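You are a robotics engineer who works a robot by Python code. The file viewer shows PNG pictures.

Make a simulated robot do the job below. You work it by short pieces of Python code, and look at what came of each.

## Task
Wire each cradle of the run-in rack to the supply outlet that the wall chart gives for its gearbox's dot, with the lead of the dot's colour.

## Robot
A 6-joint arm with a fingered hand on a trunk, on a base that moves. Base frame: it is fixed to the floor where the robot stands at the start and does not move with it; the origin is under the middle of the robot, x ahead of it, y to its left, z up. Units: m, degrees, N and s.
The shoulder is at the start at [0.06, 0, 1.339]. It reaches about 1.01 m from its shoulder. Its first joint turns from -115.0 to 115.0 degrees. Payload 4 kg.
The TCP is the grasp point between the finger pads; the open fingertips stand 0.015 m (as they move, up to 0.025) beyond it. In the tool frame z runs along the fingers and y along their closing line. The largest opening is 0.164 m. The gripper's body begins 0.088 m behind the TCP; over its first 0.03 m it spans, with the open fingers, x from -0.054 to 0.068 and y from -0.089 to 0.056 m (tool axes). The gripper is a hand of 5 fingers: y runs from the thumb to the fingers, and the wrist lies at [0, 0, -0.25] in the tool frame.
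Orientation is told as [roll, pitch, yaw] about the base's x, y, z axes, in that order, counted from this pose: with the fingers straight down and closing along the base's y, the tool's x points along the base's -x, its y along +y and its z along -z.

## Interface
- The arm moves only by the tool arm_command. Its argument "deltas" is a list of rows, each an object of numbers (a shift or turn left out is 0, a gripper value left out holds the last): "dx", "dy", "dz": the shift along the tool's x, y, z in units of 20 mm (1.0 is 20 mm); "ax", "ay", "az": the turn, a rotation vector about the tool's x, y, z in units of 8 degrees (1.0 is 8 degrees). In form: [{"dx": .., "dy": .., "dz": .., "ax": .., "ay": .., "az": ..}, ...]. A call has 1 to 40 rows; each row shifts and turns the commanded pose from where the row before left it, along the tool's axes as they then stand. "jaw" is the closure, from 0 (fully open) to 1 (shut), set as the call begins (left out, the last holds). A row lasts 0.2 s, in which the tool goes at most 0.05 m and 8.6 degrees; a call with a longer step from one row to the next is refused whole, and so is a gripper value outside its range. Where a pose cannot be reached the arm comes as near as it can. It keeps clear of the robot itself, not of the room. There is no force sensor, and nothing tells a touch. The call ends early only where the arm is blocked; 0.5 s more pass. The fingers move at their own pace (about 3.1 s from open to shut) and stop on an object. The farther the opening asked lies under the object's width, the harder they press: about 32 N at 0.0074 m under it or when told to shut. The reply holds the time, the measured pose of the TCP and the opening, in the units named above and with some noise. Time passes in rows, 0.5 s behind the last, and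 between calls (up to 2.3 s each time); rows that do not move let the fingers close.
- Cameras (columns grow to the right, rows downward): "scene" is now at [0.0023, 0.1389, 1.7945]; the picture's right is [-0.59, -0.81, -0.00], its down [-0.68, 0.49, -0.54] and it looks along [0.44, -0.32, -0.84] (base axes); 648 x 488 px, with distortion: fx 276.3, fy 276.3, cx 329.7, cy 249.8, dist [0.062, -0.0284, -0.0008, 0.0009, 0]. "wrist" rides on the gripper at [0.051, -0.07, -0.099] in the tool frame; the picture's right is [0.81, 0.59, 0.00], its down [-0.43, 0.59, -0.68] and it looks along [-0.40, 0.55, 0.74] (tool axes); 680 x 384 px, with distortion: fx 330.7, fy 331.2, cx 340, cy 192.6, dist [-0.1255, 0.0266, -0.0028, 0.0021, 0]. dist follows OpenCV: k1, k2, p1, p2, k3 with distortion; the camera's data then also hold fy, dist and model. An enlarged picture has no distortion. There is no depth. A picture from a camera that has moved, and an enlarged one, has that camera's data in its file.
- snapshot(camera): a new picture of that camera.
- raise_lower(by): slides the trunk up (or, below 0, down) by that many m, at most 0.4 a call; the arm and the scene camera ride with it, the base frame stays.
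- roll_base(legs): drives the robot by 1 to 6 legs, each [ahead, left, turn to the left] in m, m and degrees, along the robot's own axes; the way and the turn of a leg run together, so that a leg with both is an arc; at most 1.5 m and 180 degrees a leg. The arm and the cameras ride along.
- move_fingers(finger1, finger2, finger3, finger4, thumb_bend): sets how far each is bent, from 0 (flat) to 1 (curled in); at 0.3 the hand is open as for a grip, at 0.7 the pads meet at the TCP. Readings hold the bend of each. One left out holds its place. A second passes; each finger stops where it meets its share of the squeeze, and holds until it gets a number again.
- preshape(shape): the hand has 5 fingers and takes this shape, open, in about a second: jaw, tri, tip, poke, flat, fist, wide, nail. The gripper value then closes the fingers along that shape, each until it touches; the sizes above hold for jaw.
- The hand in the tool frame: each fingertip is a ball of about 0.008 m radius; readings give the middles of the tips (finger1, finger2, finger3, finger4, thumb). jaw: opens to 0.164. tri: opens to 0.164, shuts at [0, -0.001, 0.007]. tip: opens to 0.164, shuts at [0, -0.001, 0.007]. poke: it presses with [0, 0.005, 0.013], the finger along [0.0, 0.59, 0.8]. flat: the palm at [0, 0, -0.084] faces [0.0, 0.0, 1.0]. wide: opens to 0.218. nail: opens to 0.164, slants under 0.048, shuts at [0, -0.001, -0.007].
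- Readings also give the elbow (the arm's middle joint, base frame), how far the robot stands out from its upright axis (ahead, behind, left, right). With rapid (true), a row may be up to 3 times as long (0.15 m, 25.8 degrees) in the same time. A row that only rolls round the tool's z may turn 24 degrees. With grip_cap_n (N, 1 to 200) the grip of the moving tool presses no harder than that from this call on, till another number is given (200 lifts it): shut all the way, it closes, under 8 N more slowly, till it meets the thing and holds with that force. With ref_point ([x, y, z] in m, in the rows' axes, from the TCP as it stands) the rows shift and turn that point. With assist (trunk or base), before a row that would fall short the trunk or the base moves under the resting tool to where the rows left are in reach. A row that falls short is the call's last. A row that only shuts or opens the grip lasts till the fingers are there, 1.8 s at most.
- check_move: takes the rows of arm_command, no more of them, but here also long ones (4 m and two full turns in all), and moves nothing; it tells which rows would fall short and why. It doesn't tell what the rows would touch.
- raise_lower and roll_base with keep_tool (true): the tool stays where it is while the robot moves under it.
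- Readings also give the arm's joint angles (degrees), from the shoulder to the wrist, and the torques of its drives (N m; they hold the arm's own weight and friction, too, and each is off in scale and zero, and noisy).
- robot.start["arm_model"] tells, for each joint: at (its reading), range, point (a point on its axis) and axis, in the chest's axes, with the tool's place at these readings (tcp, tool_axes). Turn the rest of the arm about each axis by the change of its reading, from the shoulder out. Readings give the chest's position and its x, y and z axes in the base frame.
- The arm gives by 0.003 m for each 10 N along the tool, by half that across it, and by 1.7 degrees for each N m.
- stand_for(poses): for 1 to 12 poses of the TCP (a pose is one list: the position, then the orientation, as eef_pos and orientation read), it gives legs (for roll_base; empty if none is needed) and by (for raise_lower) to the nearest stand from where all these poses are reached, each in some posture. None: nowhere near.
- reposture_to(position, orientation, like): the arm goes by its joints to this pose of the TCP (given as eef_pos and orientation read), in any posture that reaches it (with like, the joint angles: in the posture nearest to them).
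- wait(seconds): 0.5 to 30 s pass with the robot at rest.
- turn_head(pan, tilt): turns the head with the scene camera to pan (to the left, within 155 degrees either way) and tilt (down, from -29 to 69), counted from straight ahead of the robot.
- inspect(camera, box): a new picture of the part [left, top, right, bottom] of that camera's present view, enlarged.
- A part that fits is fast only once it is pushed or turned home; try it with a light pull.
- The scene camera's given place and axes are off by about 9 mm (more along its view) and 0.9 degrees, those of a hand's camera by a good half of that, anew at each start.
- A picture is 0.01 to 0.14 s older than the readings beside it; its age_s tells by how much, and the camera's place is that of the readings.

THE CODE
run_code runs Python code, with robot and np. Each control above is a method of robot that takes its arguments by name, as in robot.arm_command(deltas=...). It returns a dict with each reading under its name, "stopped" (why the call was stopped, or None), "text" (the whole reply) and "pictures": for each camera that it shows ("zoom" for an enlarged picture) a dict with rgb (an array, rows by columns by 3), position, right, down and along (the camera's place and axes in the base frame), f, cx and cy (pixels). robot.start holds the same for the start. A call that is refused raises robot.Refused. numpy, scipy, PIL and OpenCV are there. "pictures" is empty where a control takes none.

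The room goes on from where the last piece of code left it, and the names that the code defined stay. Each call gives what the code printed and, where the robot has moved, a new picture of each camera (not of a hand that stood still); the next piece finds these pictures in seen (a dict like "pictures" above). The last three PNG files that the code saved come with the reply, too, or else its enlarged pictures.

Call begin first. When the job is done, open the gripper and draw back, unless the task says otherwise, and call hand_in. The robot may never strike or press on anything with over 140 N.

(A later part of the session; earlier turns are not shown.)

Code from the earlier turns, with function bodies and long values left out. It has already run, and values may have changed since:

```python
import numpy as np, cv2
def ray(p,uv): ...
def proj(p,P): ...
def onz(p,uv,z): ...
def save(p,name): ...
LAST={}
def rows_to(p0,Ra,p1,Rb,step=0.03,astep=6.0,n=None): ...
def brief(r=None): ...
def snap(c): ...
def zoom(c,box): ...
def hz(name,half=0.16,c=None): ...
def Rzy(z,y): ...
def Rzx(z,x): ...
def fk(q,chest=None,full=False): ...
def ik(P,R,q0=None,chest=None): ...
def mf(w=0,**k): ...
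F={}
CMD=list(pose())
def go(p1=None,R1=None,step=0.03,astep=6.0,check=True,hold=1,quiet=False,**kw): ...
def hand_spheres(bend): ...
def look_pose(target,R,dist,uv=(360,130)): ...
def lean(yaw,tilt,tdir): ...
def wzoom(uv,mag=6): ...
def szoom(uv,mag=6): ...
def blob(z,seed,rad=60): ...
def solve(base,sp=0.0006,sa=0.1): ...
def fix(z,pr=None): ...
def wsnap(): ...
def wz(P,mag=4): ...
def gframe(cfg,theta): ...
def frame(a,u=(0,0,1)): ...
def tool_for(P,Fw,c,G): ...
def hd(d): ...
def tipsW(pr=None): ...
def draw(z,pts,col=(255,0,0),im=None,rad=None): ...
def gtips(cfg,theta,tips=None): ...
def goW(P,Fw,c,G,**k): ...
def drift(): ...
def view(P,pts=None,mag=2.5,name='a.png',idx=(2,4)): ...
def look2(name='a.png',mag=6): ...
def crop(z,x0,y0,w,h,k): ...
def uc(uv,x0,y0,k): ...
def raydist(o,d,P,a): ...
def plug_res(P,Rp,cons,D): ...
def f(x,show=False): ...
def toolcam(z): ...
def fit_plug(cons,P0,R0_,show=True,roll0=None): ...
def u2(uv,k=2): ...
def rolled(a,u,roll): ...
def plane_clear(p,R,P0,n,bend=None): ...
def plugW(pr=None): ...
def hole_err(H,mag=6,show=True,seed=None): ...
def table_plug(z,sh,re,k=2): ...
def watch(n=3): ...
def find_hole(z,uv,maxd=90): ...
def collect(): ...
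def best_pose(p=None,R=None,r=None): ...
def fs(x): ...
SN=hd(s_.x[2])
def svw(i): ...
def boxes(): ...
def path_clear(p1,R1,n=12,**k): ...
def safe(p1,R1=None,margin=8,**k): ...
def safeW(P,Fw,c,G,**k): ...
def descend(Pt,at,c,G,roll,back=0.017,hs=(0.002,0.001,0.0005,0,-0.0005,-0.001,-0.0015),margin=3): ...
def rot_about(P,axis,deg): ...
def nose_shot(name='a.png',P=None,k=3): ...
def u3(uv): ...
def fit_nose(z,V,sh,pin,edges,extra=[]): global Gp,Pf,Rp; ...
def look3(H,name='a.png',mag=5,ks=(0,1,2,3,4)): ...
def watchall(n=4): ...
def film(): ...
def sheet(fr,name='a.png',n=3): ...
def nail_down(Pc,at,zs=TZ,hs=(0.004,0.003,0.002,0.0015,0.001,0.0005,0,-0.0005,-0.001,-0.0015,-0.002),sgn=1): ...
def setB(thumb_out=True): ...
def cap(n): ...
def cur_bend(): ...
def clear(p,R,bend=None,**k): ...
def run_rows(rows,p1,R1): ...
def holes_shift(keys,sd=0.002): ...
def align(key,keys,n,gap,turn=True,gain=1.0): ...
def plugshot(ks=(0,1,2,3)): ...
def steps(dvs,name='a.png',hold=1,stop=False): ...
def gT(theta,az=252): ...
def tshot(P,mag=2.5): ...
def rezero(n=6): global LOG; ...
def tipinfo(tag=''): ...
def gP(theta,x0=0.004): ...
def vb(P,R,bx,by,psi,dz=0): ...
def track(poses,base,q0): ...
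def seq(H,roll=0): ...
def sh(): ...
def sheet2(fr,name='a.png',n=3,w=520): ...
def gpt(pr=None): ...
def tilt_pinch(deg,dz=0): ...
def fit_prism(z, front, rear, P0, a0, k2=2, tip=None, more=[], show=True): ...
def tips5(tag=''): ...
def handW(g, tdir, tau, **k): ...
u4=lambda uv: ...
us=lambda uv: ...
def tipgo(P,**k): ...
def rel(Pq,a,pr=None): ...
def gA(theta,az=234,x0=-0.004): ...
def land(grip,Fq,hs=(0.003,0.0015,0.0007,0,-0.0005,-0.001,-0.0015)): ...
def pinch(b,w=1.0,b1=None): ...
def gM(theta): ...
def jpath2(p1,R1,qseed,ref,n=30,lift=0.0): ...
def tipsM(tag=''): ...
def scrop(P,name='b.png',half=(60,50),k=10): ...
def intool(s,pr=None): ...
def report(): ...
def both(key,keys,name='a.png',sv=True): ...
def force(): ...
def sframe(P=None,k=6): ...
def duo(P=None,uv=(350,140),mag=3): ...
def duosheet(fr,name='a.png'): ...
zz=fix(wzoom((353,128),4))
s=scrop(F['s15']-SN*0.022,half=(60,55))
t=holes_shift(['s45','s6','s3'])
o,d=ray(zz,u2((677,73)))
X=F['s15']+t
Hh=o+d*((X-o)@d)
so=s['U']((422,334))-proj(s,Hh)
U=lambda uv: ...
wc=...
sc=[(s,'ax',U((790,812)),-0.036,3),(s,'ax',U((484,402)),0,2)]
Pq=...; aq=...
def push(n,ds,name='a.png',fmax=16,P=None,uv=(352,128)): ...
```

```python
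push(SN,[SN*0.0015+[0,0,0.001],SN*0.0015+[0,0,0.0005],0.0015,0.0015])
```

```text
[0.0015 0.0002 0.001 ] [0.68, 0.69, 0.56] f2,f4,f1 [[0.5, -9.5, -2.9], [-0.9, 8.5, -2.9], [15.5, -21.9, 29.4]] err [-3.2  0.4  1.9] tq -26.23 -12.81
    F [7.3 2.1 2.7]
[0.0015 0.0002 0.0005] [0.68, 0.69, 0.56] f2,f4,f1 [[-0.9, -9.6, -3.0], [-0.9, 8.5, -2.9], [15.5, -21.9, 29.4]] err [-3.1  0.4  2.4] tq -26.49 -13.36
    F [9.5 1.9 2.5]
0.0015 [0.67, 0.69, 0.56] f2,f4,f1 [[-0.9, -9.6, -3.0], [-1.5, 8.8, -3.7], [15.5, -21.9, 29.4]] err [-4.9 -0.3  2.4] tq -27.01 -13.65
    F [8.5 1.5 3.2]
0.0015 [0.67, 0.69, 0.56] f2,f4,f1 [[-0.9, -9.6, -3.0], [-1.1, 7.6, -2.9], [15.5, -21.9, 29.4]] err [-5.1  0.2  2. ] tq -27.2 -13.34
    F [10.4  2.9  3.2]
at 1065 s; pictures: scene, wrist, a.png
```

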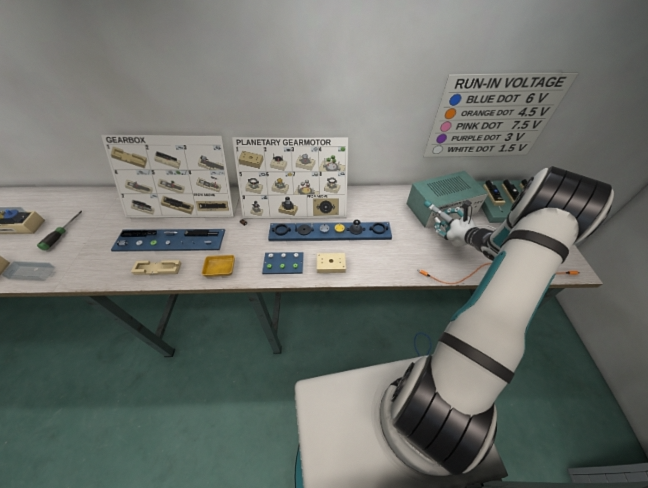

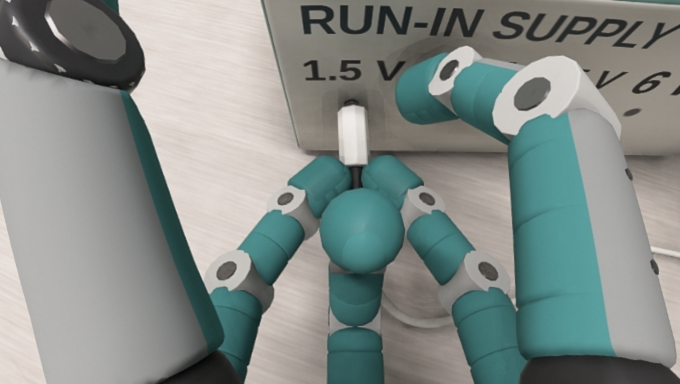

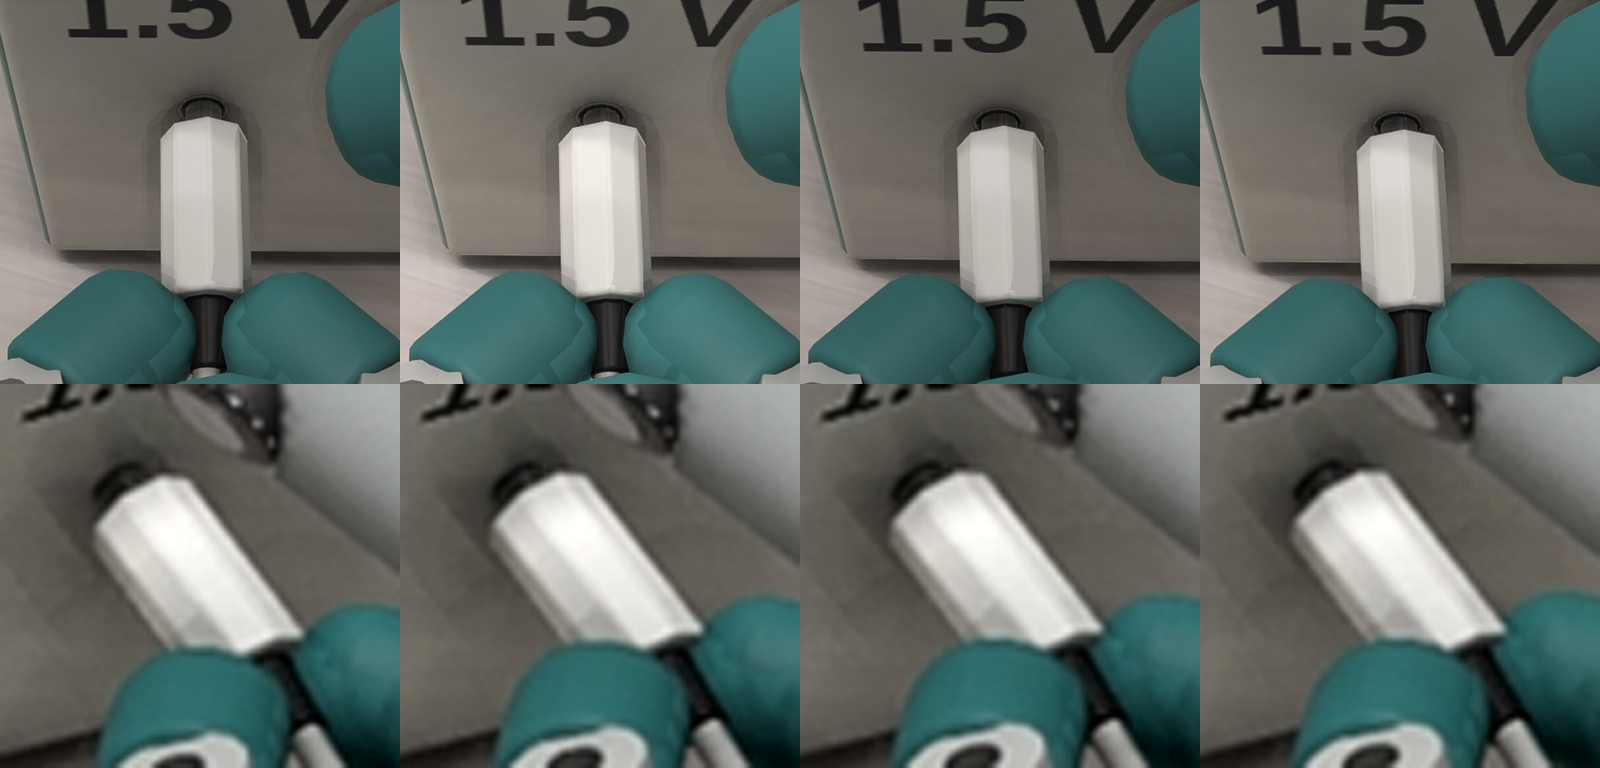

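```python
push(SN,[0.0015,0.0015,0.0015,0.0015])
```

```text
0.0015 [0.67, 0.69, 0.56] f2,f4,f1 [[-1.3, -11.0, -4.8], [-2.4, 8.9, -4.2], [15.5, -21.9, 29.4]] err [-6.1 -0.2  2.4] tq -28.76 -14.48
    F [10.8  2.   4.7]
0.0015 [0.67, 0.68, 0.56] f2,f4,f1 [[-1.3, -9.1, -5.7], [-2.2, 9.4, -4.4], [15.5, -21.9, 29.4]] err [-7.5 -0.8  3.1] tq -27.82 -15.38
    F [14.9  2.7  3. ]
0.0015 [0.67, 0.68, 0.56] f2,f4,f1 [[-1.2, -10.1, -6.5], [-2.5, 8.6, -4.7], [15.5, -21.9, 29.4]] err [-8.6 -1.2  3.1] tq -27.09 -14.37
    F [13.3  3.   3.1]
0.0015 [0.67, 0.68, 0.56] f2,f4,f1 [[-1.2, -10.1, -6.5], [-2.5, 8.6, -4.7], [15.5, -21.9, 29.4]] err [-8.4 -1.7  2.2] tq -27.39 -15.25
    F [14.4  2.3  3. ]
at 1069 s; pictures: scene, wrist, a.png
```

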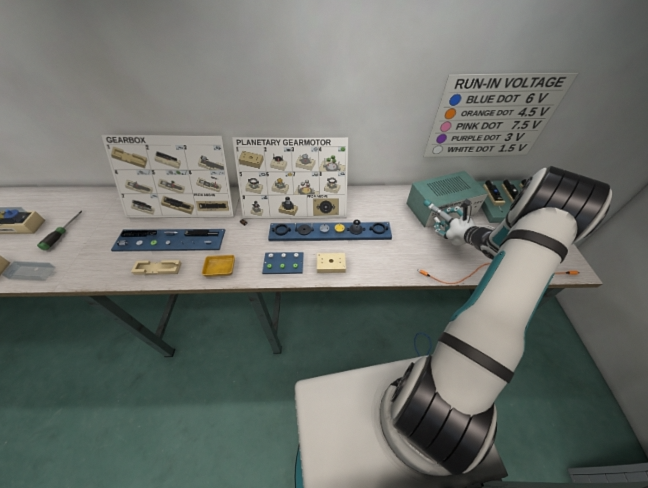

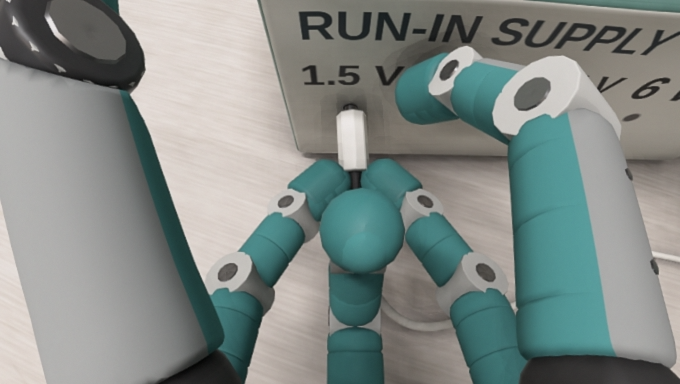

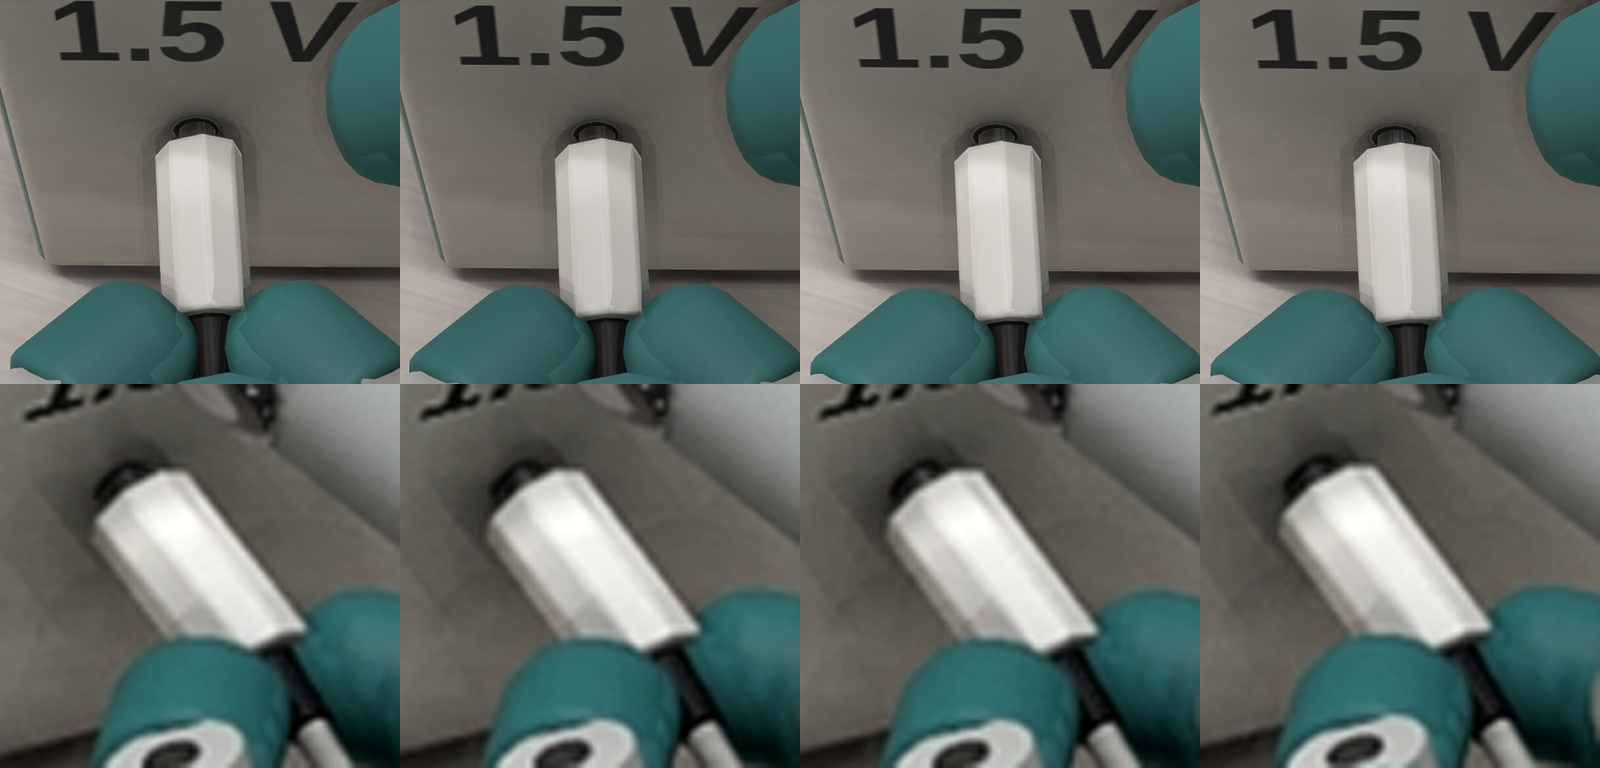

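```python
push(SN,[-0.004,-0.004,-0.003,-0.003],fmax=30)
```

```text
-0.004 [0.67, 0.68, 0.56] f2,f4,f1 [[-1.2, -10.1, -6.5], [-2.5, 8.6, -4.7], [15.5, -21.9, 29.4]] err [-5.3 -0.1  2.5] tq -25.89 -13.59
    F [10.9  2.6  1.8]
-0.004 [0.67, 0.68, 0.56] f2,f4,f1 [[-0.0, -10.7, -4.7], [-0.0, 8.8, -4.1], [15.5, -21.9, 29.4]] err [-2.3  1.8  1.9] tq -25.94 -11.4
    F [4.9 1.8 2.3]
-0.003 [0.67, 0.68, 0.56] f2,f4,f1 [[1.5, -10.3, -3.9], [0.7, 9.3, -2.7], [15.5, -21.9, 29.4]] err [-0.2  1.3  1.7] tq -25.69 -11.15
    F [3.1 0.4 0.8]
-0.003 [0.67, 0.68, 0.56] f2,f4,f1 [[1.1, -11.5, -2.8], [1.2, 9.5, -0.6], [15.5, -21.9, 29.4]] err [0.2 0.6 2.9] tq -24.08 -8.77
    F [-0.3  1.  -0. ]
at 1072 s; pictures: scene, wrist, a.png
```

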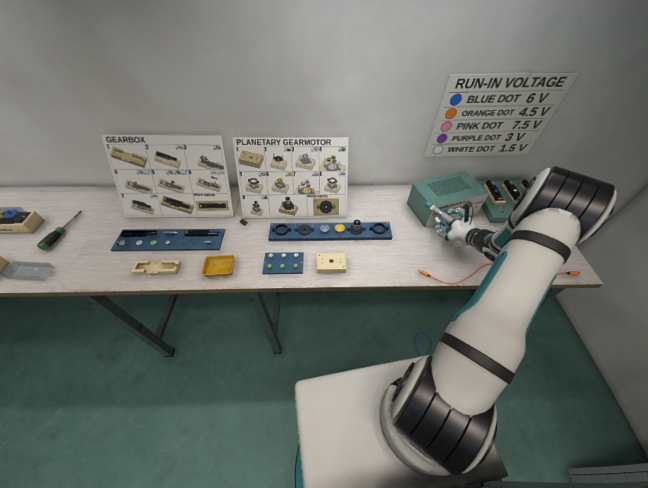

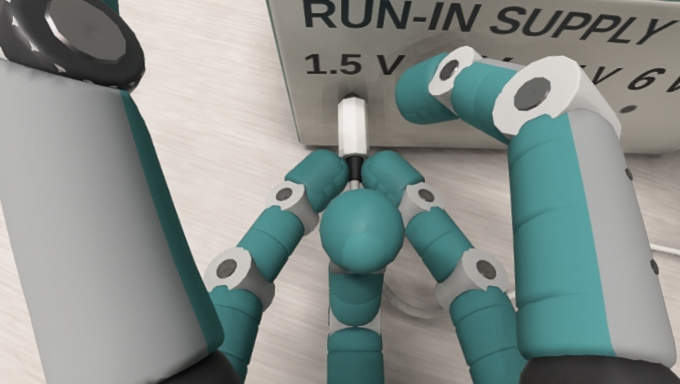

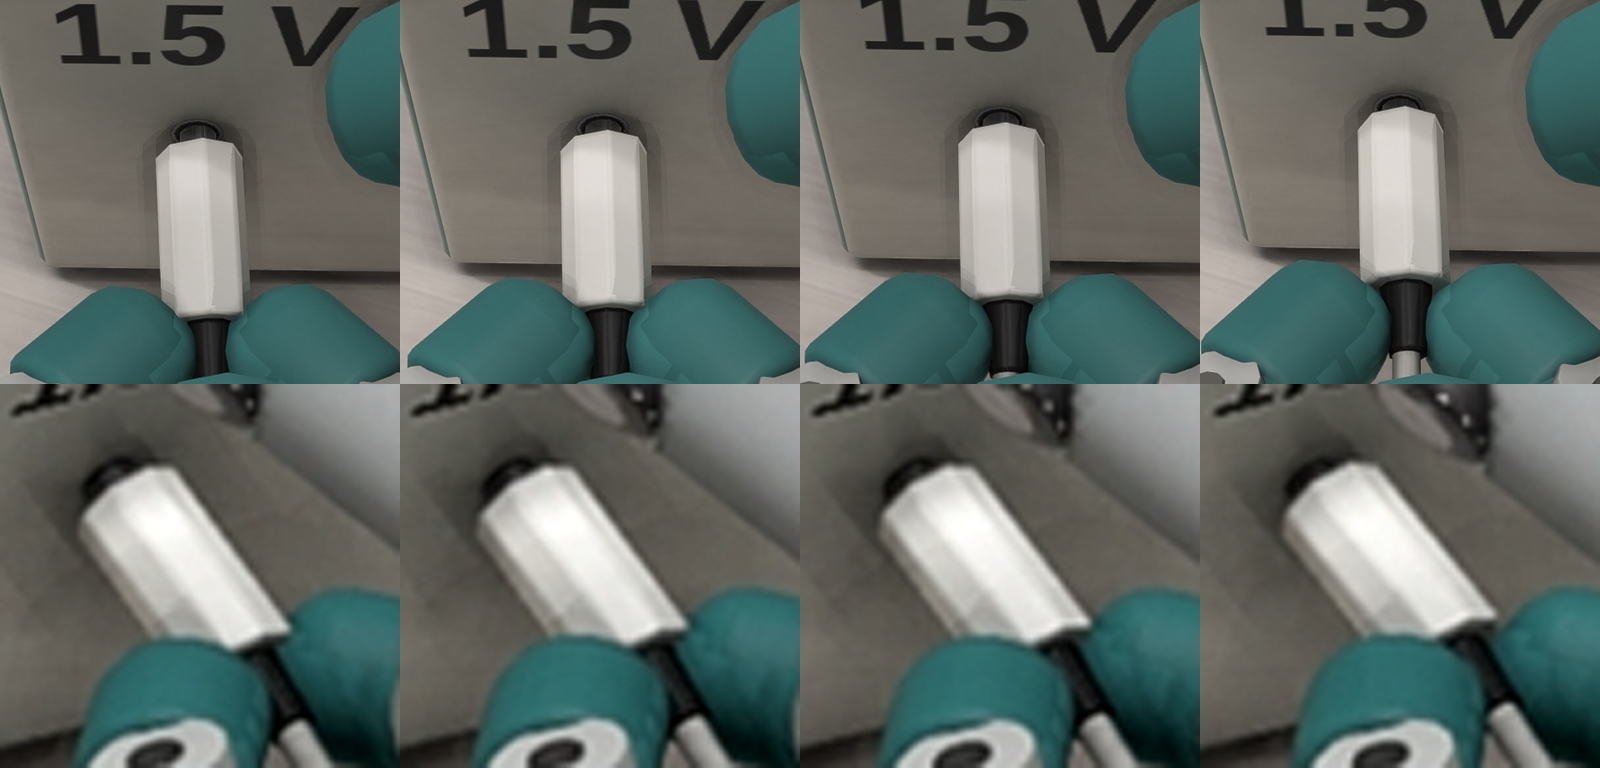

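```python
pinch(0.67,0.5); pinch(0.62,0.5)
go(CMD[0]-SN*0.008,step=0.003,hold=3,quiet=True); go(hold=2,quiet=True); go(hold=2,quiet=True)
zz=fix(wzoom((353,118),4)); save(cv2.resize(zz['rgb'],None,fx=2,fy=2,interpolation=cv2.INTER_CUBIC),'a.png')
s=scrop(F['s15']-SN*0.018,half=(60,55))
```

```text
at 1079 s; pictures: scene, wrist, a.png, b.png
```

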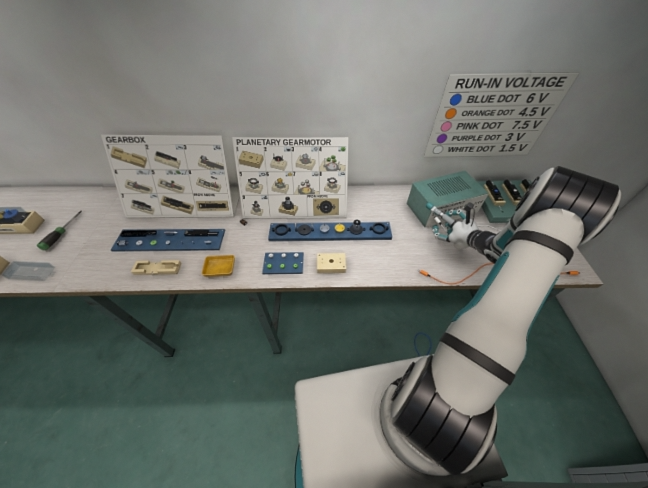

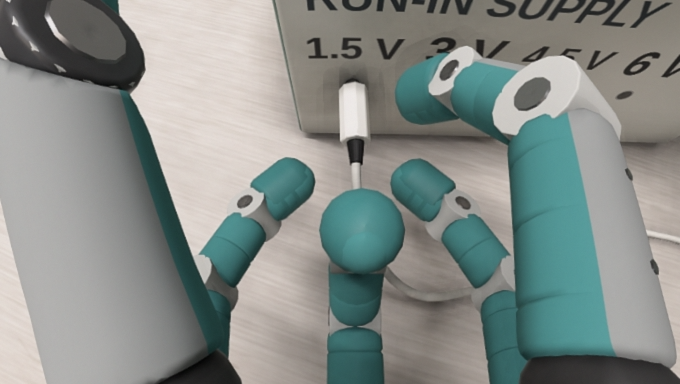

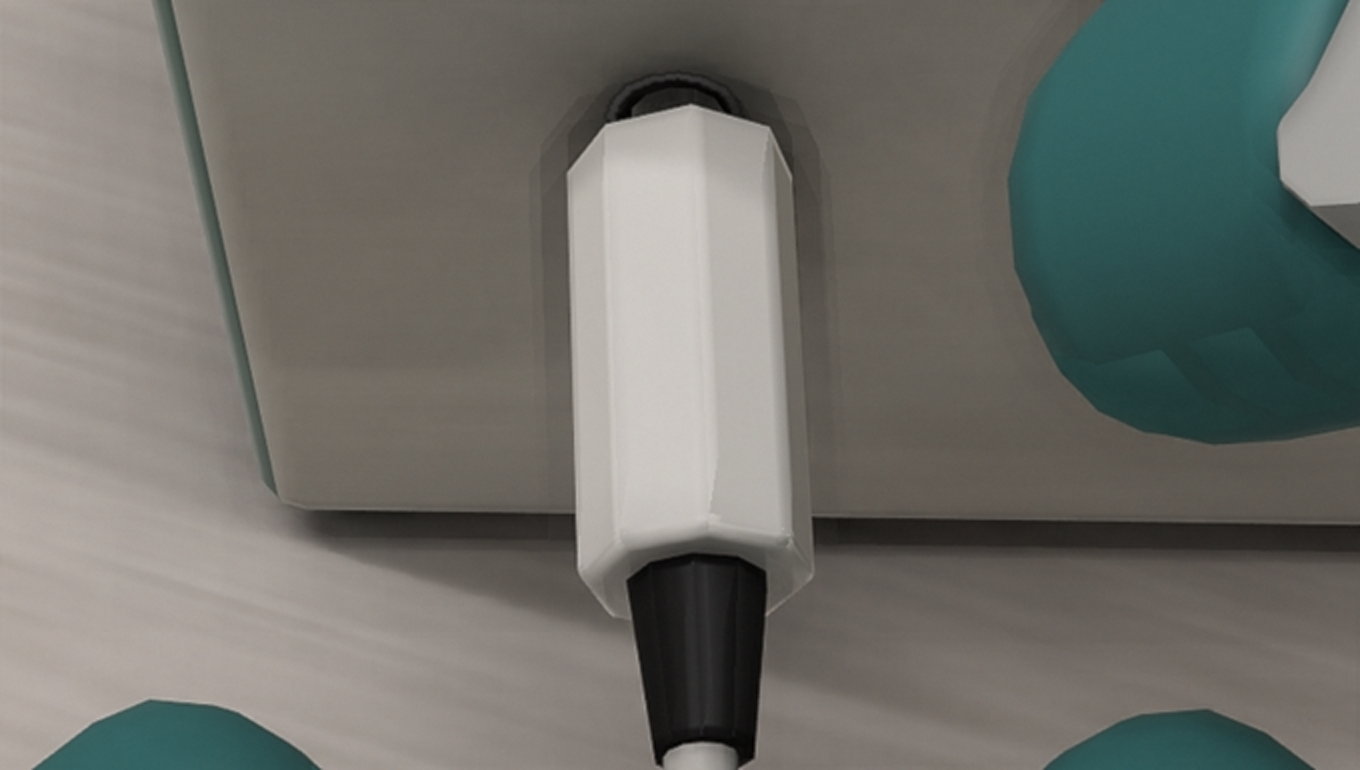

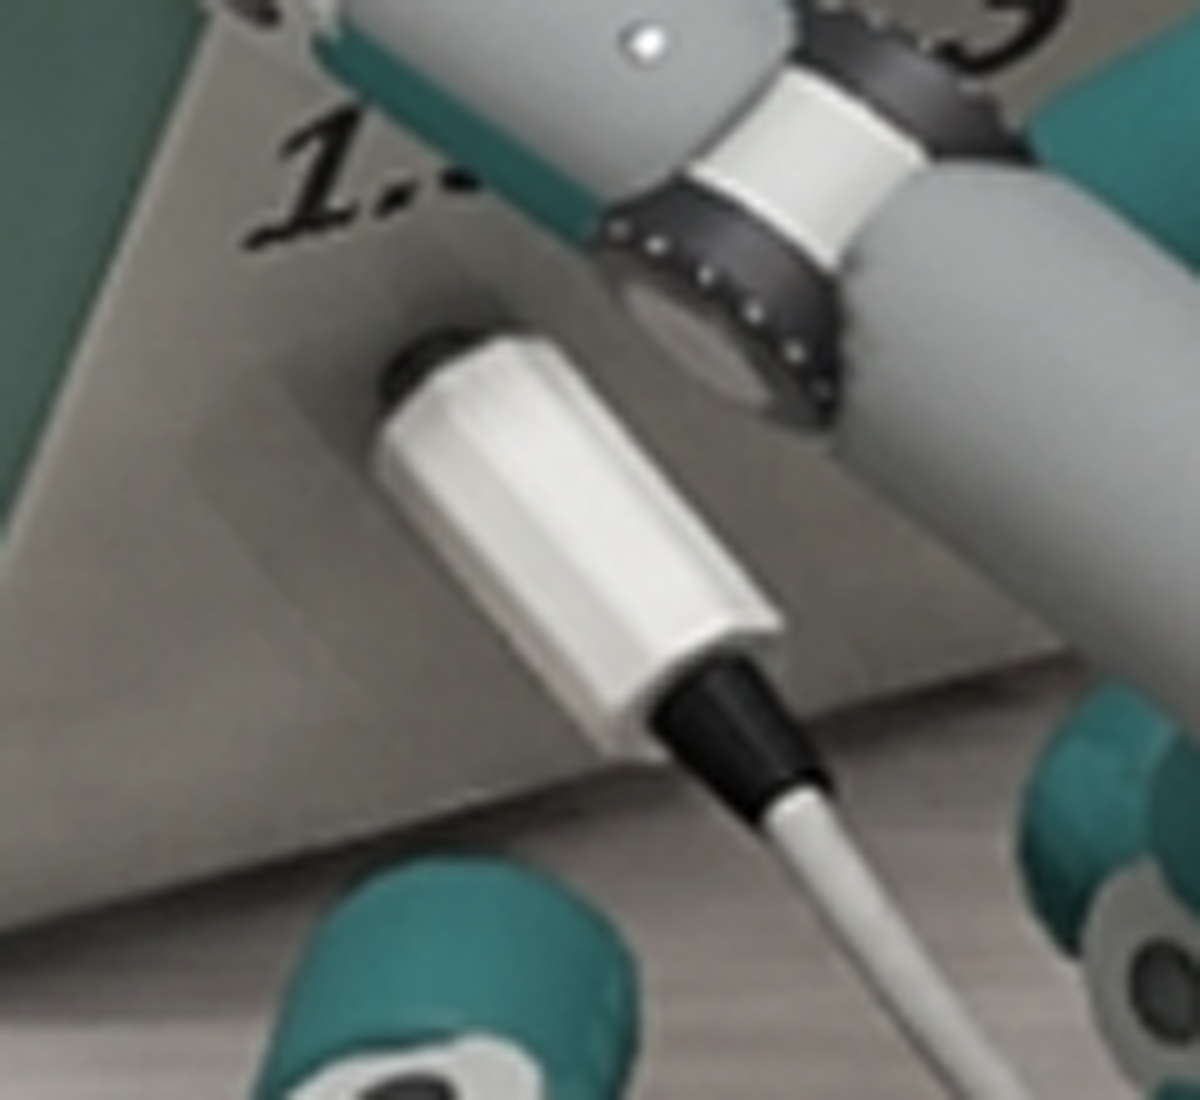

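```python
wc=[(zz,'v',u2(uv),k) for k,uv in {0:(568,175),1:(604,125),2:(693,104),3:(769,126),4:(793,177)}.items()]+[(zz,'r',u2(uv),k) for k,uv in {0:(578,572),1:(620,536),2:(710,518),3:(791,536),4:(814,577)}.items()]+[(zz,'ax',u2((704,762)),-0.036,0.3)]
Pq,Rq=fit_plug(wc,F['s15']-SN*0.003,frame(SN)); aq=Rq[:,0]
print('elev',np.degrees(np.arcsin(aq[2])),'head',np.degrees(np.arctan2(aq[1],aq[0])))
# where the hole's centre lies along the plug's axis
o,d=ray(zz,u2((676,115))); A=np.c_[d,-aq]; k=np.linalg.lstsq(A,Pq-o,rcond=None)[0]; print('gap to face mm',k[1]*1000,'miss',np.linalg.norm(A@k-(Pq-o))*1000,'hole',(Pq+aq*k[1]-F['s15'])*1000)
```

```text
front [ 0.6467 -0.1188  0.8519] axis [0.984  0.1781 0.0002] rms 0.85 sd mm [0.2  0.03 0.26] deg [0.3 0.2 0.1]
elev 0.013417563332926624 head 10.259979254093903
gap to face mm 4.2280205589301625 miss 0.10500771945597345 hole [ 2.4018  1.2137 -2.0845]
at 1079 s; pictures: none, as the robot has not moved
```

```python
go(CMD[0]-SN*0.02+[0,0,0.012],step=0.005,hold=3,quiet=True); go(hold=2,quiet=True); go(hold=2,quiet=True)
pr=best_pose(); w=fix(snap('wrist'),pr); ob=[]
for k in ['s3','s45','s6','s75']:
    u=proj(w,F[k])
    if not(40<u[0]<660 and 10<u[1]<370): continue
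    z=fix(wzoom(u,6),pr); b=find_hole(z,proj(z,F[k]),70)
    if b: ob.append((k,z,b[1])); X=onz(z,b[1],F[k][2]); print(k,((X-F[k])@frame(SN)*1000).round(1))
zz=fix(wzoom(proj(w,F['s15']-SN*0.012),4),pr); save(cv2.resize(zz['rgb'],None,fx=2,fy=2,interpolation=cv2.INTER_CUBIC),'a.png')
for th_ in (20,15,10):
    pr=tool_for(F['s15']-SN*0.034,frame(SN),*gA(th_,306,-0.003)); print(th_,clear(*pr,bend=[0.56,0.69,1,0.69,0.15])[:2],ik(*pr),fk(ik(*pr)[0],full=True)[2:] if 0 else '', 'wrist z',(pr[0]-pr[1][:,2]*0.25)[2].round(3))
```

```text
s6 [ 0.4 -0.2  0. ]
20 [(14.8, 'supply', 'f1.3.00'), (34.2, 'table', 'f3.1.00')] (array([ 49. ,  58.9,   0. ,  94.5, 110.6,  58. ,  -9.6]), 0.0)  wrist z 0.945
15 [(17.5, 'supply', 'f1.3.00'), (27.5, 'table', 'f3.0.00')] (array([ 49.6,  61.6,   0. ,  93.5, 113.3,  63.4, -12.4]), 0.0)  wrist z 0.923
10 [(18.4, 'table', 'f3.0.00'), (20.2, 'supply', 'f1.3.00')] (array([ 50.1,  64.5,   0. ,  92.1, 115.5,  68.8, -14.6]), 0.0)  wrist z 0.902
at 1082 s; pictures: scene, wrist, a.png
```

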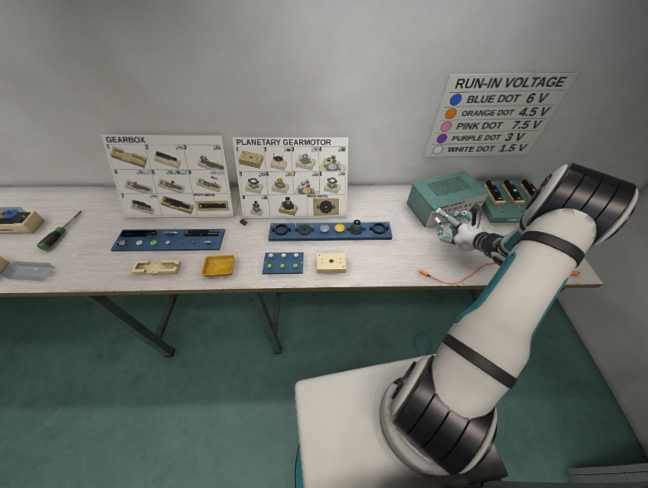

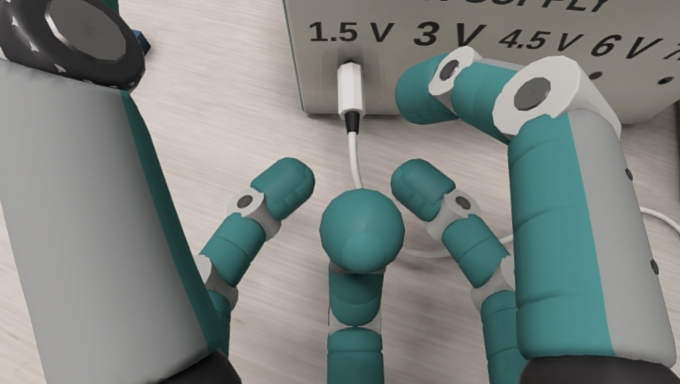

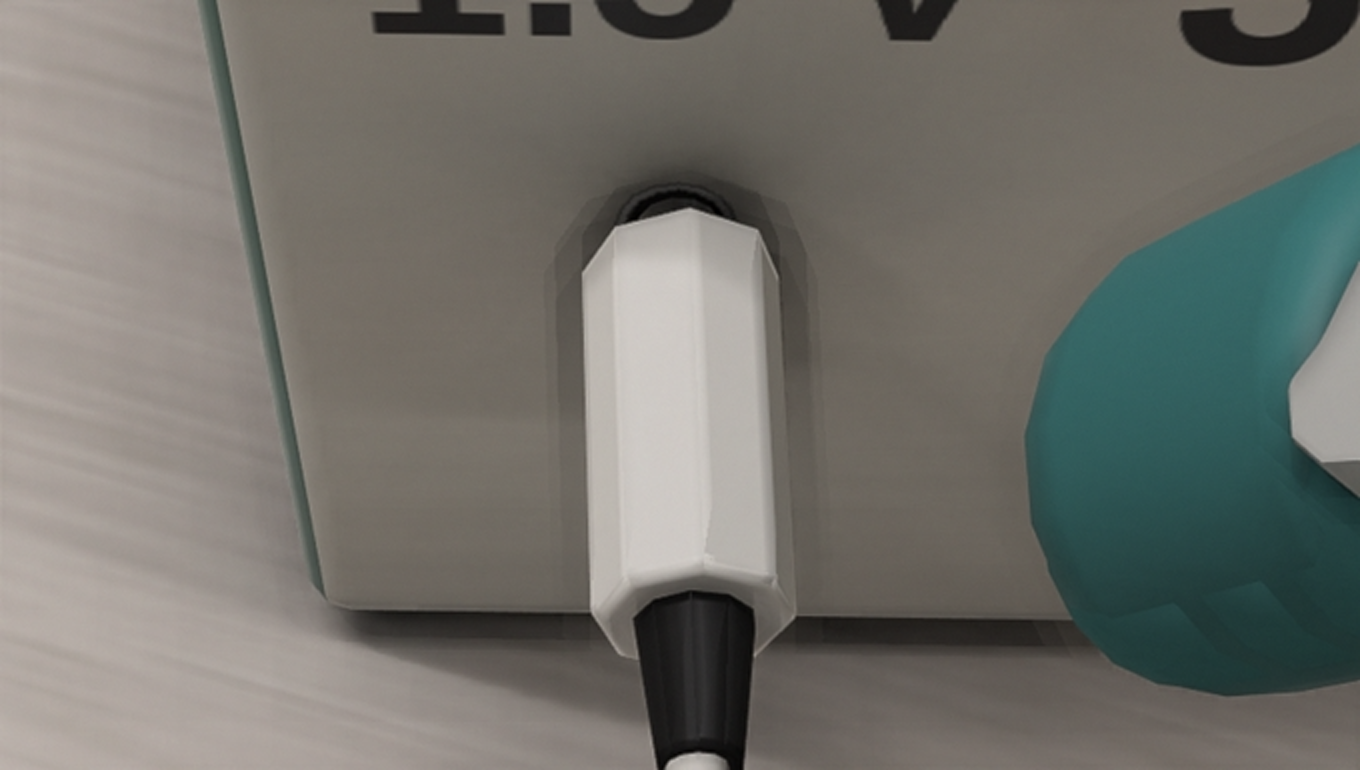

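```python
c,G=gA(14,306,-0.003); H15=F['s15']+SN*0.001
off=best_pose()[0]-CMD[0]
safeW(H15-SN*0.056+[0,0,0.004]-off,frame(SN),c,G,step=0.004,astep=2,hold=2,margin=8)
pinch(0.645,0.5)
safeW(H15-SN*0.042-off,frame(SN),c,G,step=0.003,hold=3,margin=8); go(hold=2,quiet=True); go(hold=2,quiet=True)
zz=fix(wzoom((353,132),4)); save(cv2.resize(zz['rgb'],None,fx=2,fy=2,interpolation=cv2.INTER_CUBIC),'a.png')
s=scrop(F['s15']-SN*0.022,half=(60,55))
```

```text
t 1083.8 err mm [-0.2  0.1  2.3] deg [-0.23 -0.02  0.28] q [51.7, 60.7, 0.0, 96.0, 112.1, 65.7, -14.0] chest [-0.0355, 0.2444, 1.1402]
t 1086.9 err mm [0.7 1.4 2.3] deg [-0.23 -0.02  0.28] q [50.3, 61.9, 0.0, 94.1, 113.2, 64.9, -13.5] chest [-0.0354, 0.2444, 1.1402]
at 1088 s; pictures: scene, wrist, a.png, b.png
```

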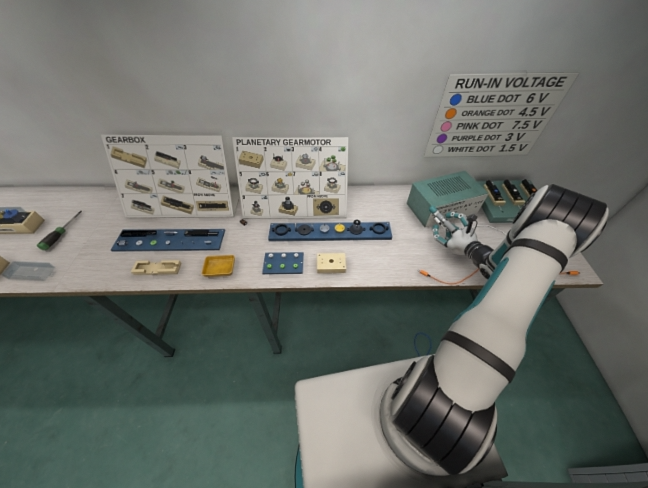

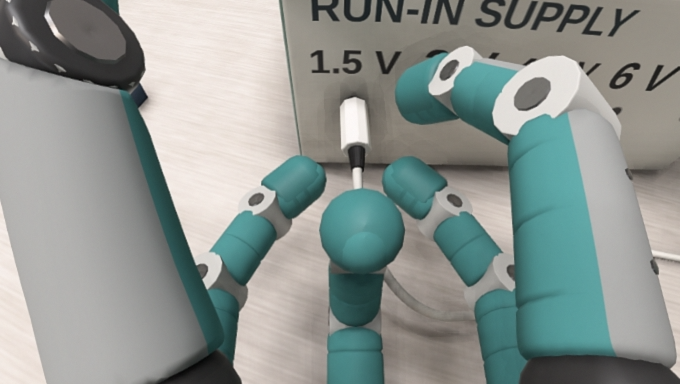

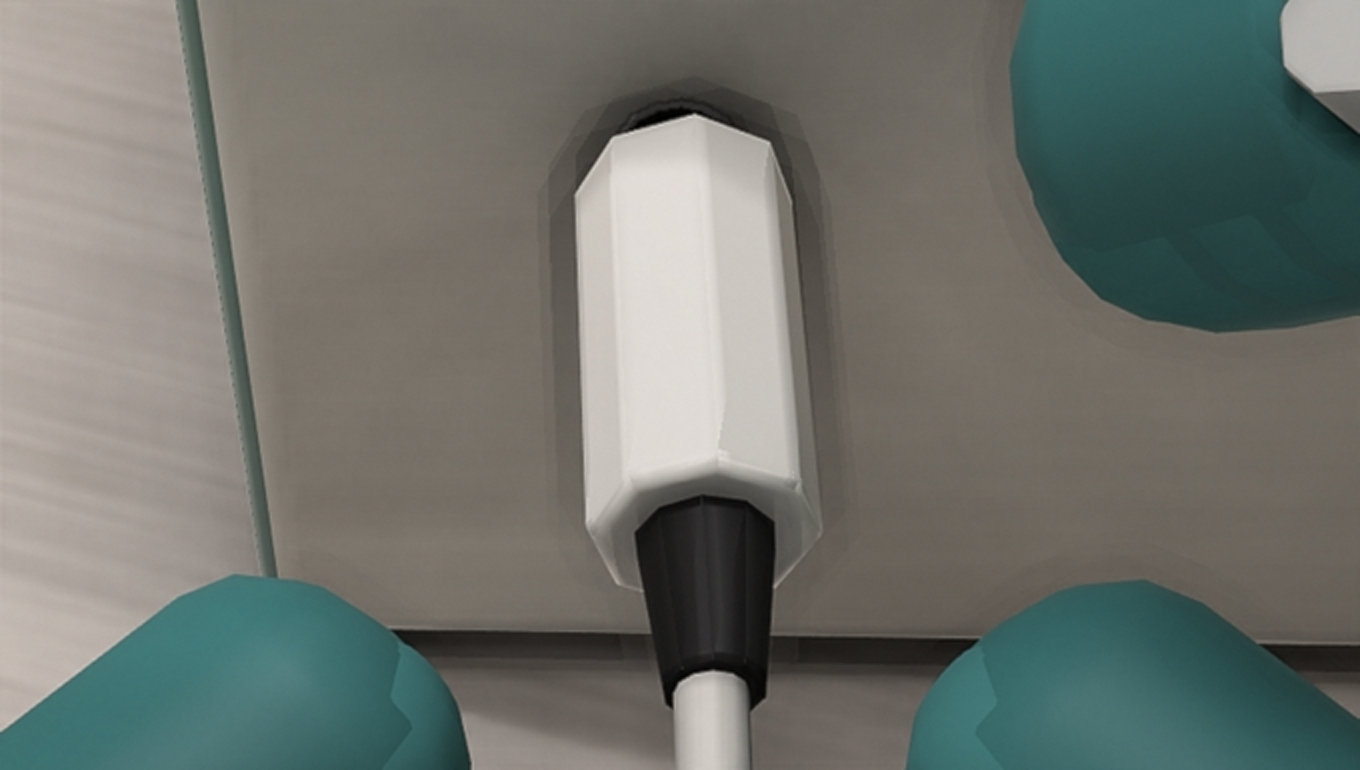

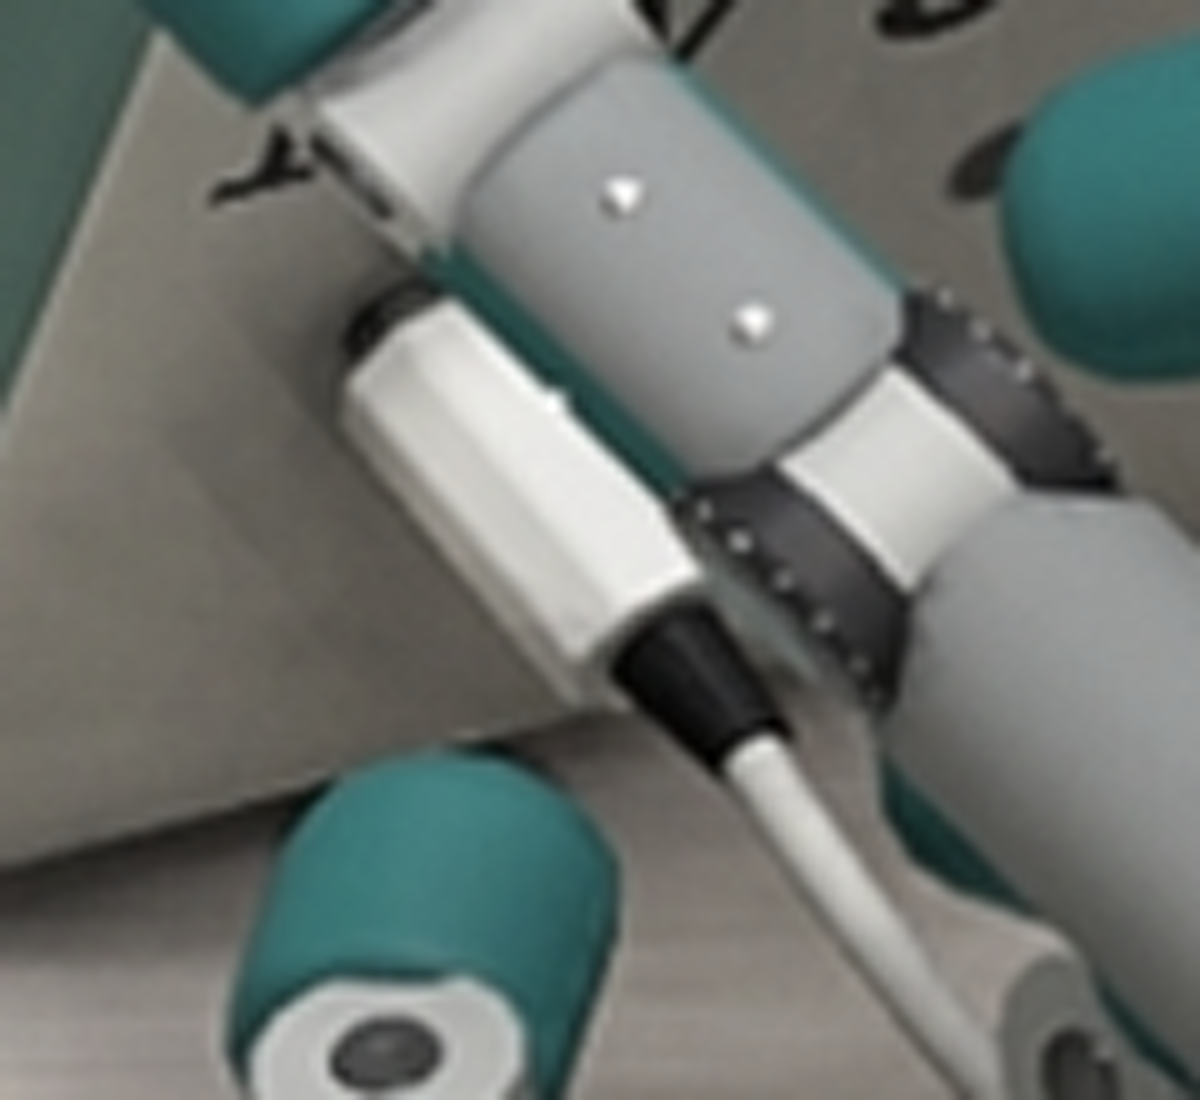

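```python
wc=[(zz,'v',u2(uv),k) for k,uv in {0:(575,195),1:(611,139),2:(695,114),3:(769,141),4:(792,201)}.items()]+[(zz,'r',u2(uv),k) for k,uv in {-1:(617,583),0:(586,526),1:(627,476),2:(719,453),3:(799,479),4:(821,531)}.items()]+[(zz,'ax',u2((714,698)),-0.036,0.3)]
Pq,Rq=fit_plug(wc,F['s15']-SN*0.003,frame(SN)); aq=Rq[:,0]
print('elev',np.degrees(np.arcsin(aq[2])),'head',np.degrees(np.arctan2(aq[1],aq[0])))
o=np.array(zz['position']); rl_=Pq-aq*0.033; rl2=o+(rl_-o)*(0.8535-o[2])/(rl_[2]-o[2]); print(rl_,rl2)
e=(rl2-gpt(best_pose()))@frame(SN); print('relief - pinch centre',(e*1000).round(1))
go(CMD[0]+frame(SN)@(e-[0.001,0,0]),step=0.002,hold=3,quiet=True,check=False)
TQ0=np.array(LAST['joint torques']); cap(16); TQ0=(TQ0+np.array(LAST['joint torques']))/2
fr=[]
for b in (0.67,0.69,0.705):
    pinch(b,0.5); tipsM(b); print('   F',force().round(1)); fr.append(duo(F['s15']-SN*0.02,(352,135)))
duosheet(fr)
```

```text
front [ 0.6471 -0.1185  0.8532] axis [0.9836 0.1798 0.0112] rms 0.92 sd mm [0.26 0.04 0.23] deg [0.2 0.1 0.2]
elev 0.6420691540089092 head 10.35731858450298
[ 0.6146 -0.1244  0.8528] [ 0.6141 -0.1244  0.8535]
relief - pinch centre [ 4.8 -1.6 -0.1]
0.67 [0.67, 0.67, 0.56] f2,f4,f1 [[0.1, -13.0, -2.1], [-0.1, 13.5, -1.2], [7.9, -21.9, 32.3]] err [0.2 0.3 1.6] tq -25.4 -8.4
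   F [ 0.4 -0.5 -0.1]
0.69 [0.69, 0.69, 0.56] f2,f4,f1 [[-0.3, -9.1, -0.7], [0.3, 9.4, -2.0], [7.9, -21.9, 32.3]] err [0.2 0.3 1.8] tq -24.81 -8.2
   F [ 0.3 -0.4 -0.8]
0.705 [0.69, 0.7, 0.56] f2,f4,f1 [[1.1, -10.2, 2.7], [1.0, 7.9, 2.7], [7.9, -21.9, 32.3]] err [0.  0.4 1.6] tq -25.56 -8.51
   F [ 1.8 -0.4  0.2]
at 1095 s; pictures: scene, wrist, a.png
```

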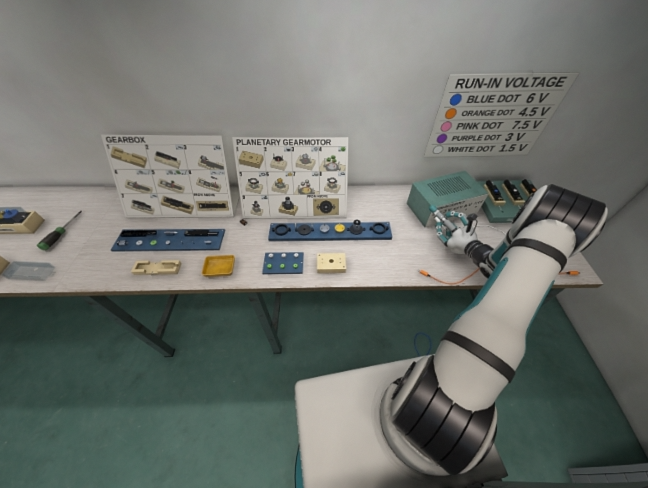

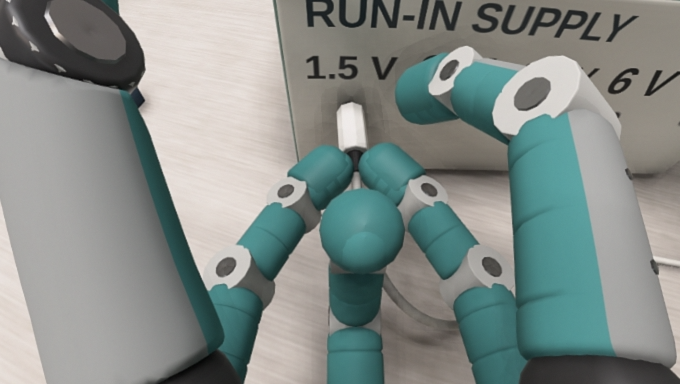

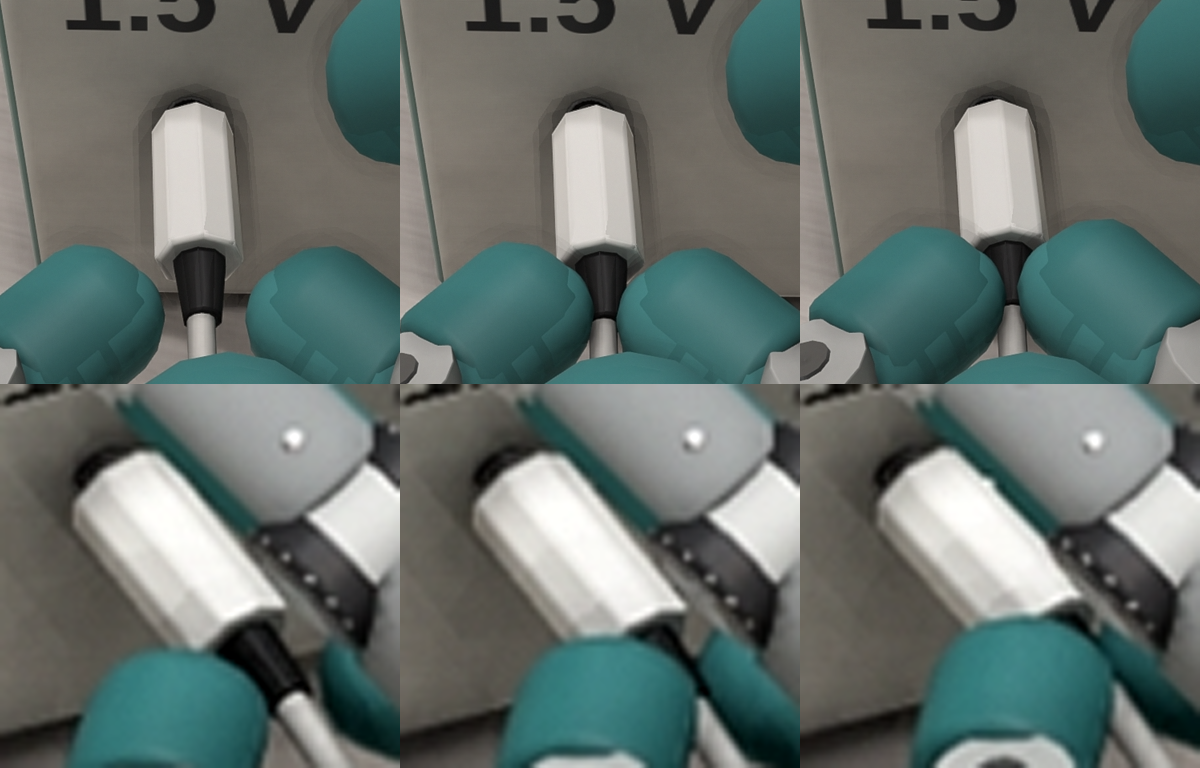

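```python
pinch(0.68,0.5); pinch(0.693,0.5); tipsM(); print(force())
Fs=frame(SN)
def gapshot(uv=(352,135)): return duo(F['s15']-SN*0.018,uv)
fr=[]
for d in (0.002,0.002,0.002,0.002):
    go(CMD[0]+SN*d,step=0.002,hold=2,quiet=True,check=False); tipsM(d); f_=force()@Fs; print('    F',f_.round(1)); fr.append(gapshot())
    if f_[0]>9: break
duosheet(fr)
```

```text
[0.69, 0.69, 0.56] f2,f4,f1 [[0.8, -9.4, 0.3], [0.5, 9.6, -0.3], [7.9, -21.9, 32.3]] err [0.3 0.3 1.6] tq -24.96 -8.79
[ 1.2546  0.0104 -0.1899]
0.002 [0.68, 0.69, 0.56] f2,f4,f1 [[-0.2, -9.9, -0.5], [0.5, 9.6, -0.3], [7.9, -21.9, 32.3]] err [-1.5 -0.2  1.6] tq -25.67 -9.0
    F [ 2.7 -0.6  0.1]
0.002 [0.68, 0.69, 0.56] f2,f4,f1 [[0.3, -10.0, -0.5], [0.5, 9.6, -0.3], [7.9, -21.9, 32.3]] err [-1.7 -0.2  2. ] tq -24.6 -8.92
    F [ 4.4 -0.  -0.8]
0.002 [0.68, 0.69, 0.56] f2,f4,f1 [[0.6, -10.6, -0.7], [0.5, 9.6, -0.3], [7.9, -21.9, 32.3]] err [-1.3  1.5  0.7] tq -25.6 -10.16
    F [ 4.  -0.4  0.8]
0.002 [0.68, 0.69, 0.56] f2,f4,f1 [[0.6, -10.6, -0.7], [0.5, 9.6, -0.3], [7.9, -21.9, 32.3]] err [-3.3  0.9  0.6] tq -26.68 -10.69
    F [ 6.1 -0.8  1.2]
at 1102 s; pictures: scene, wrist, a.png
```

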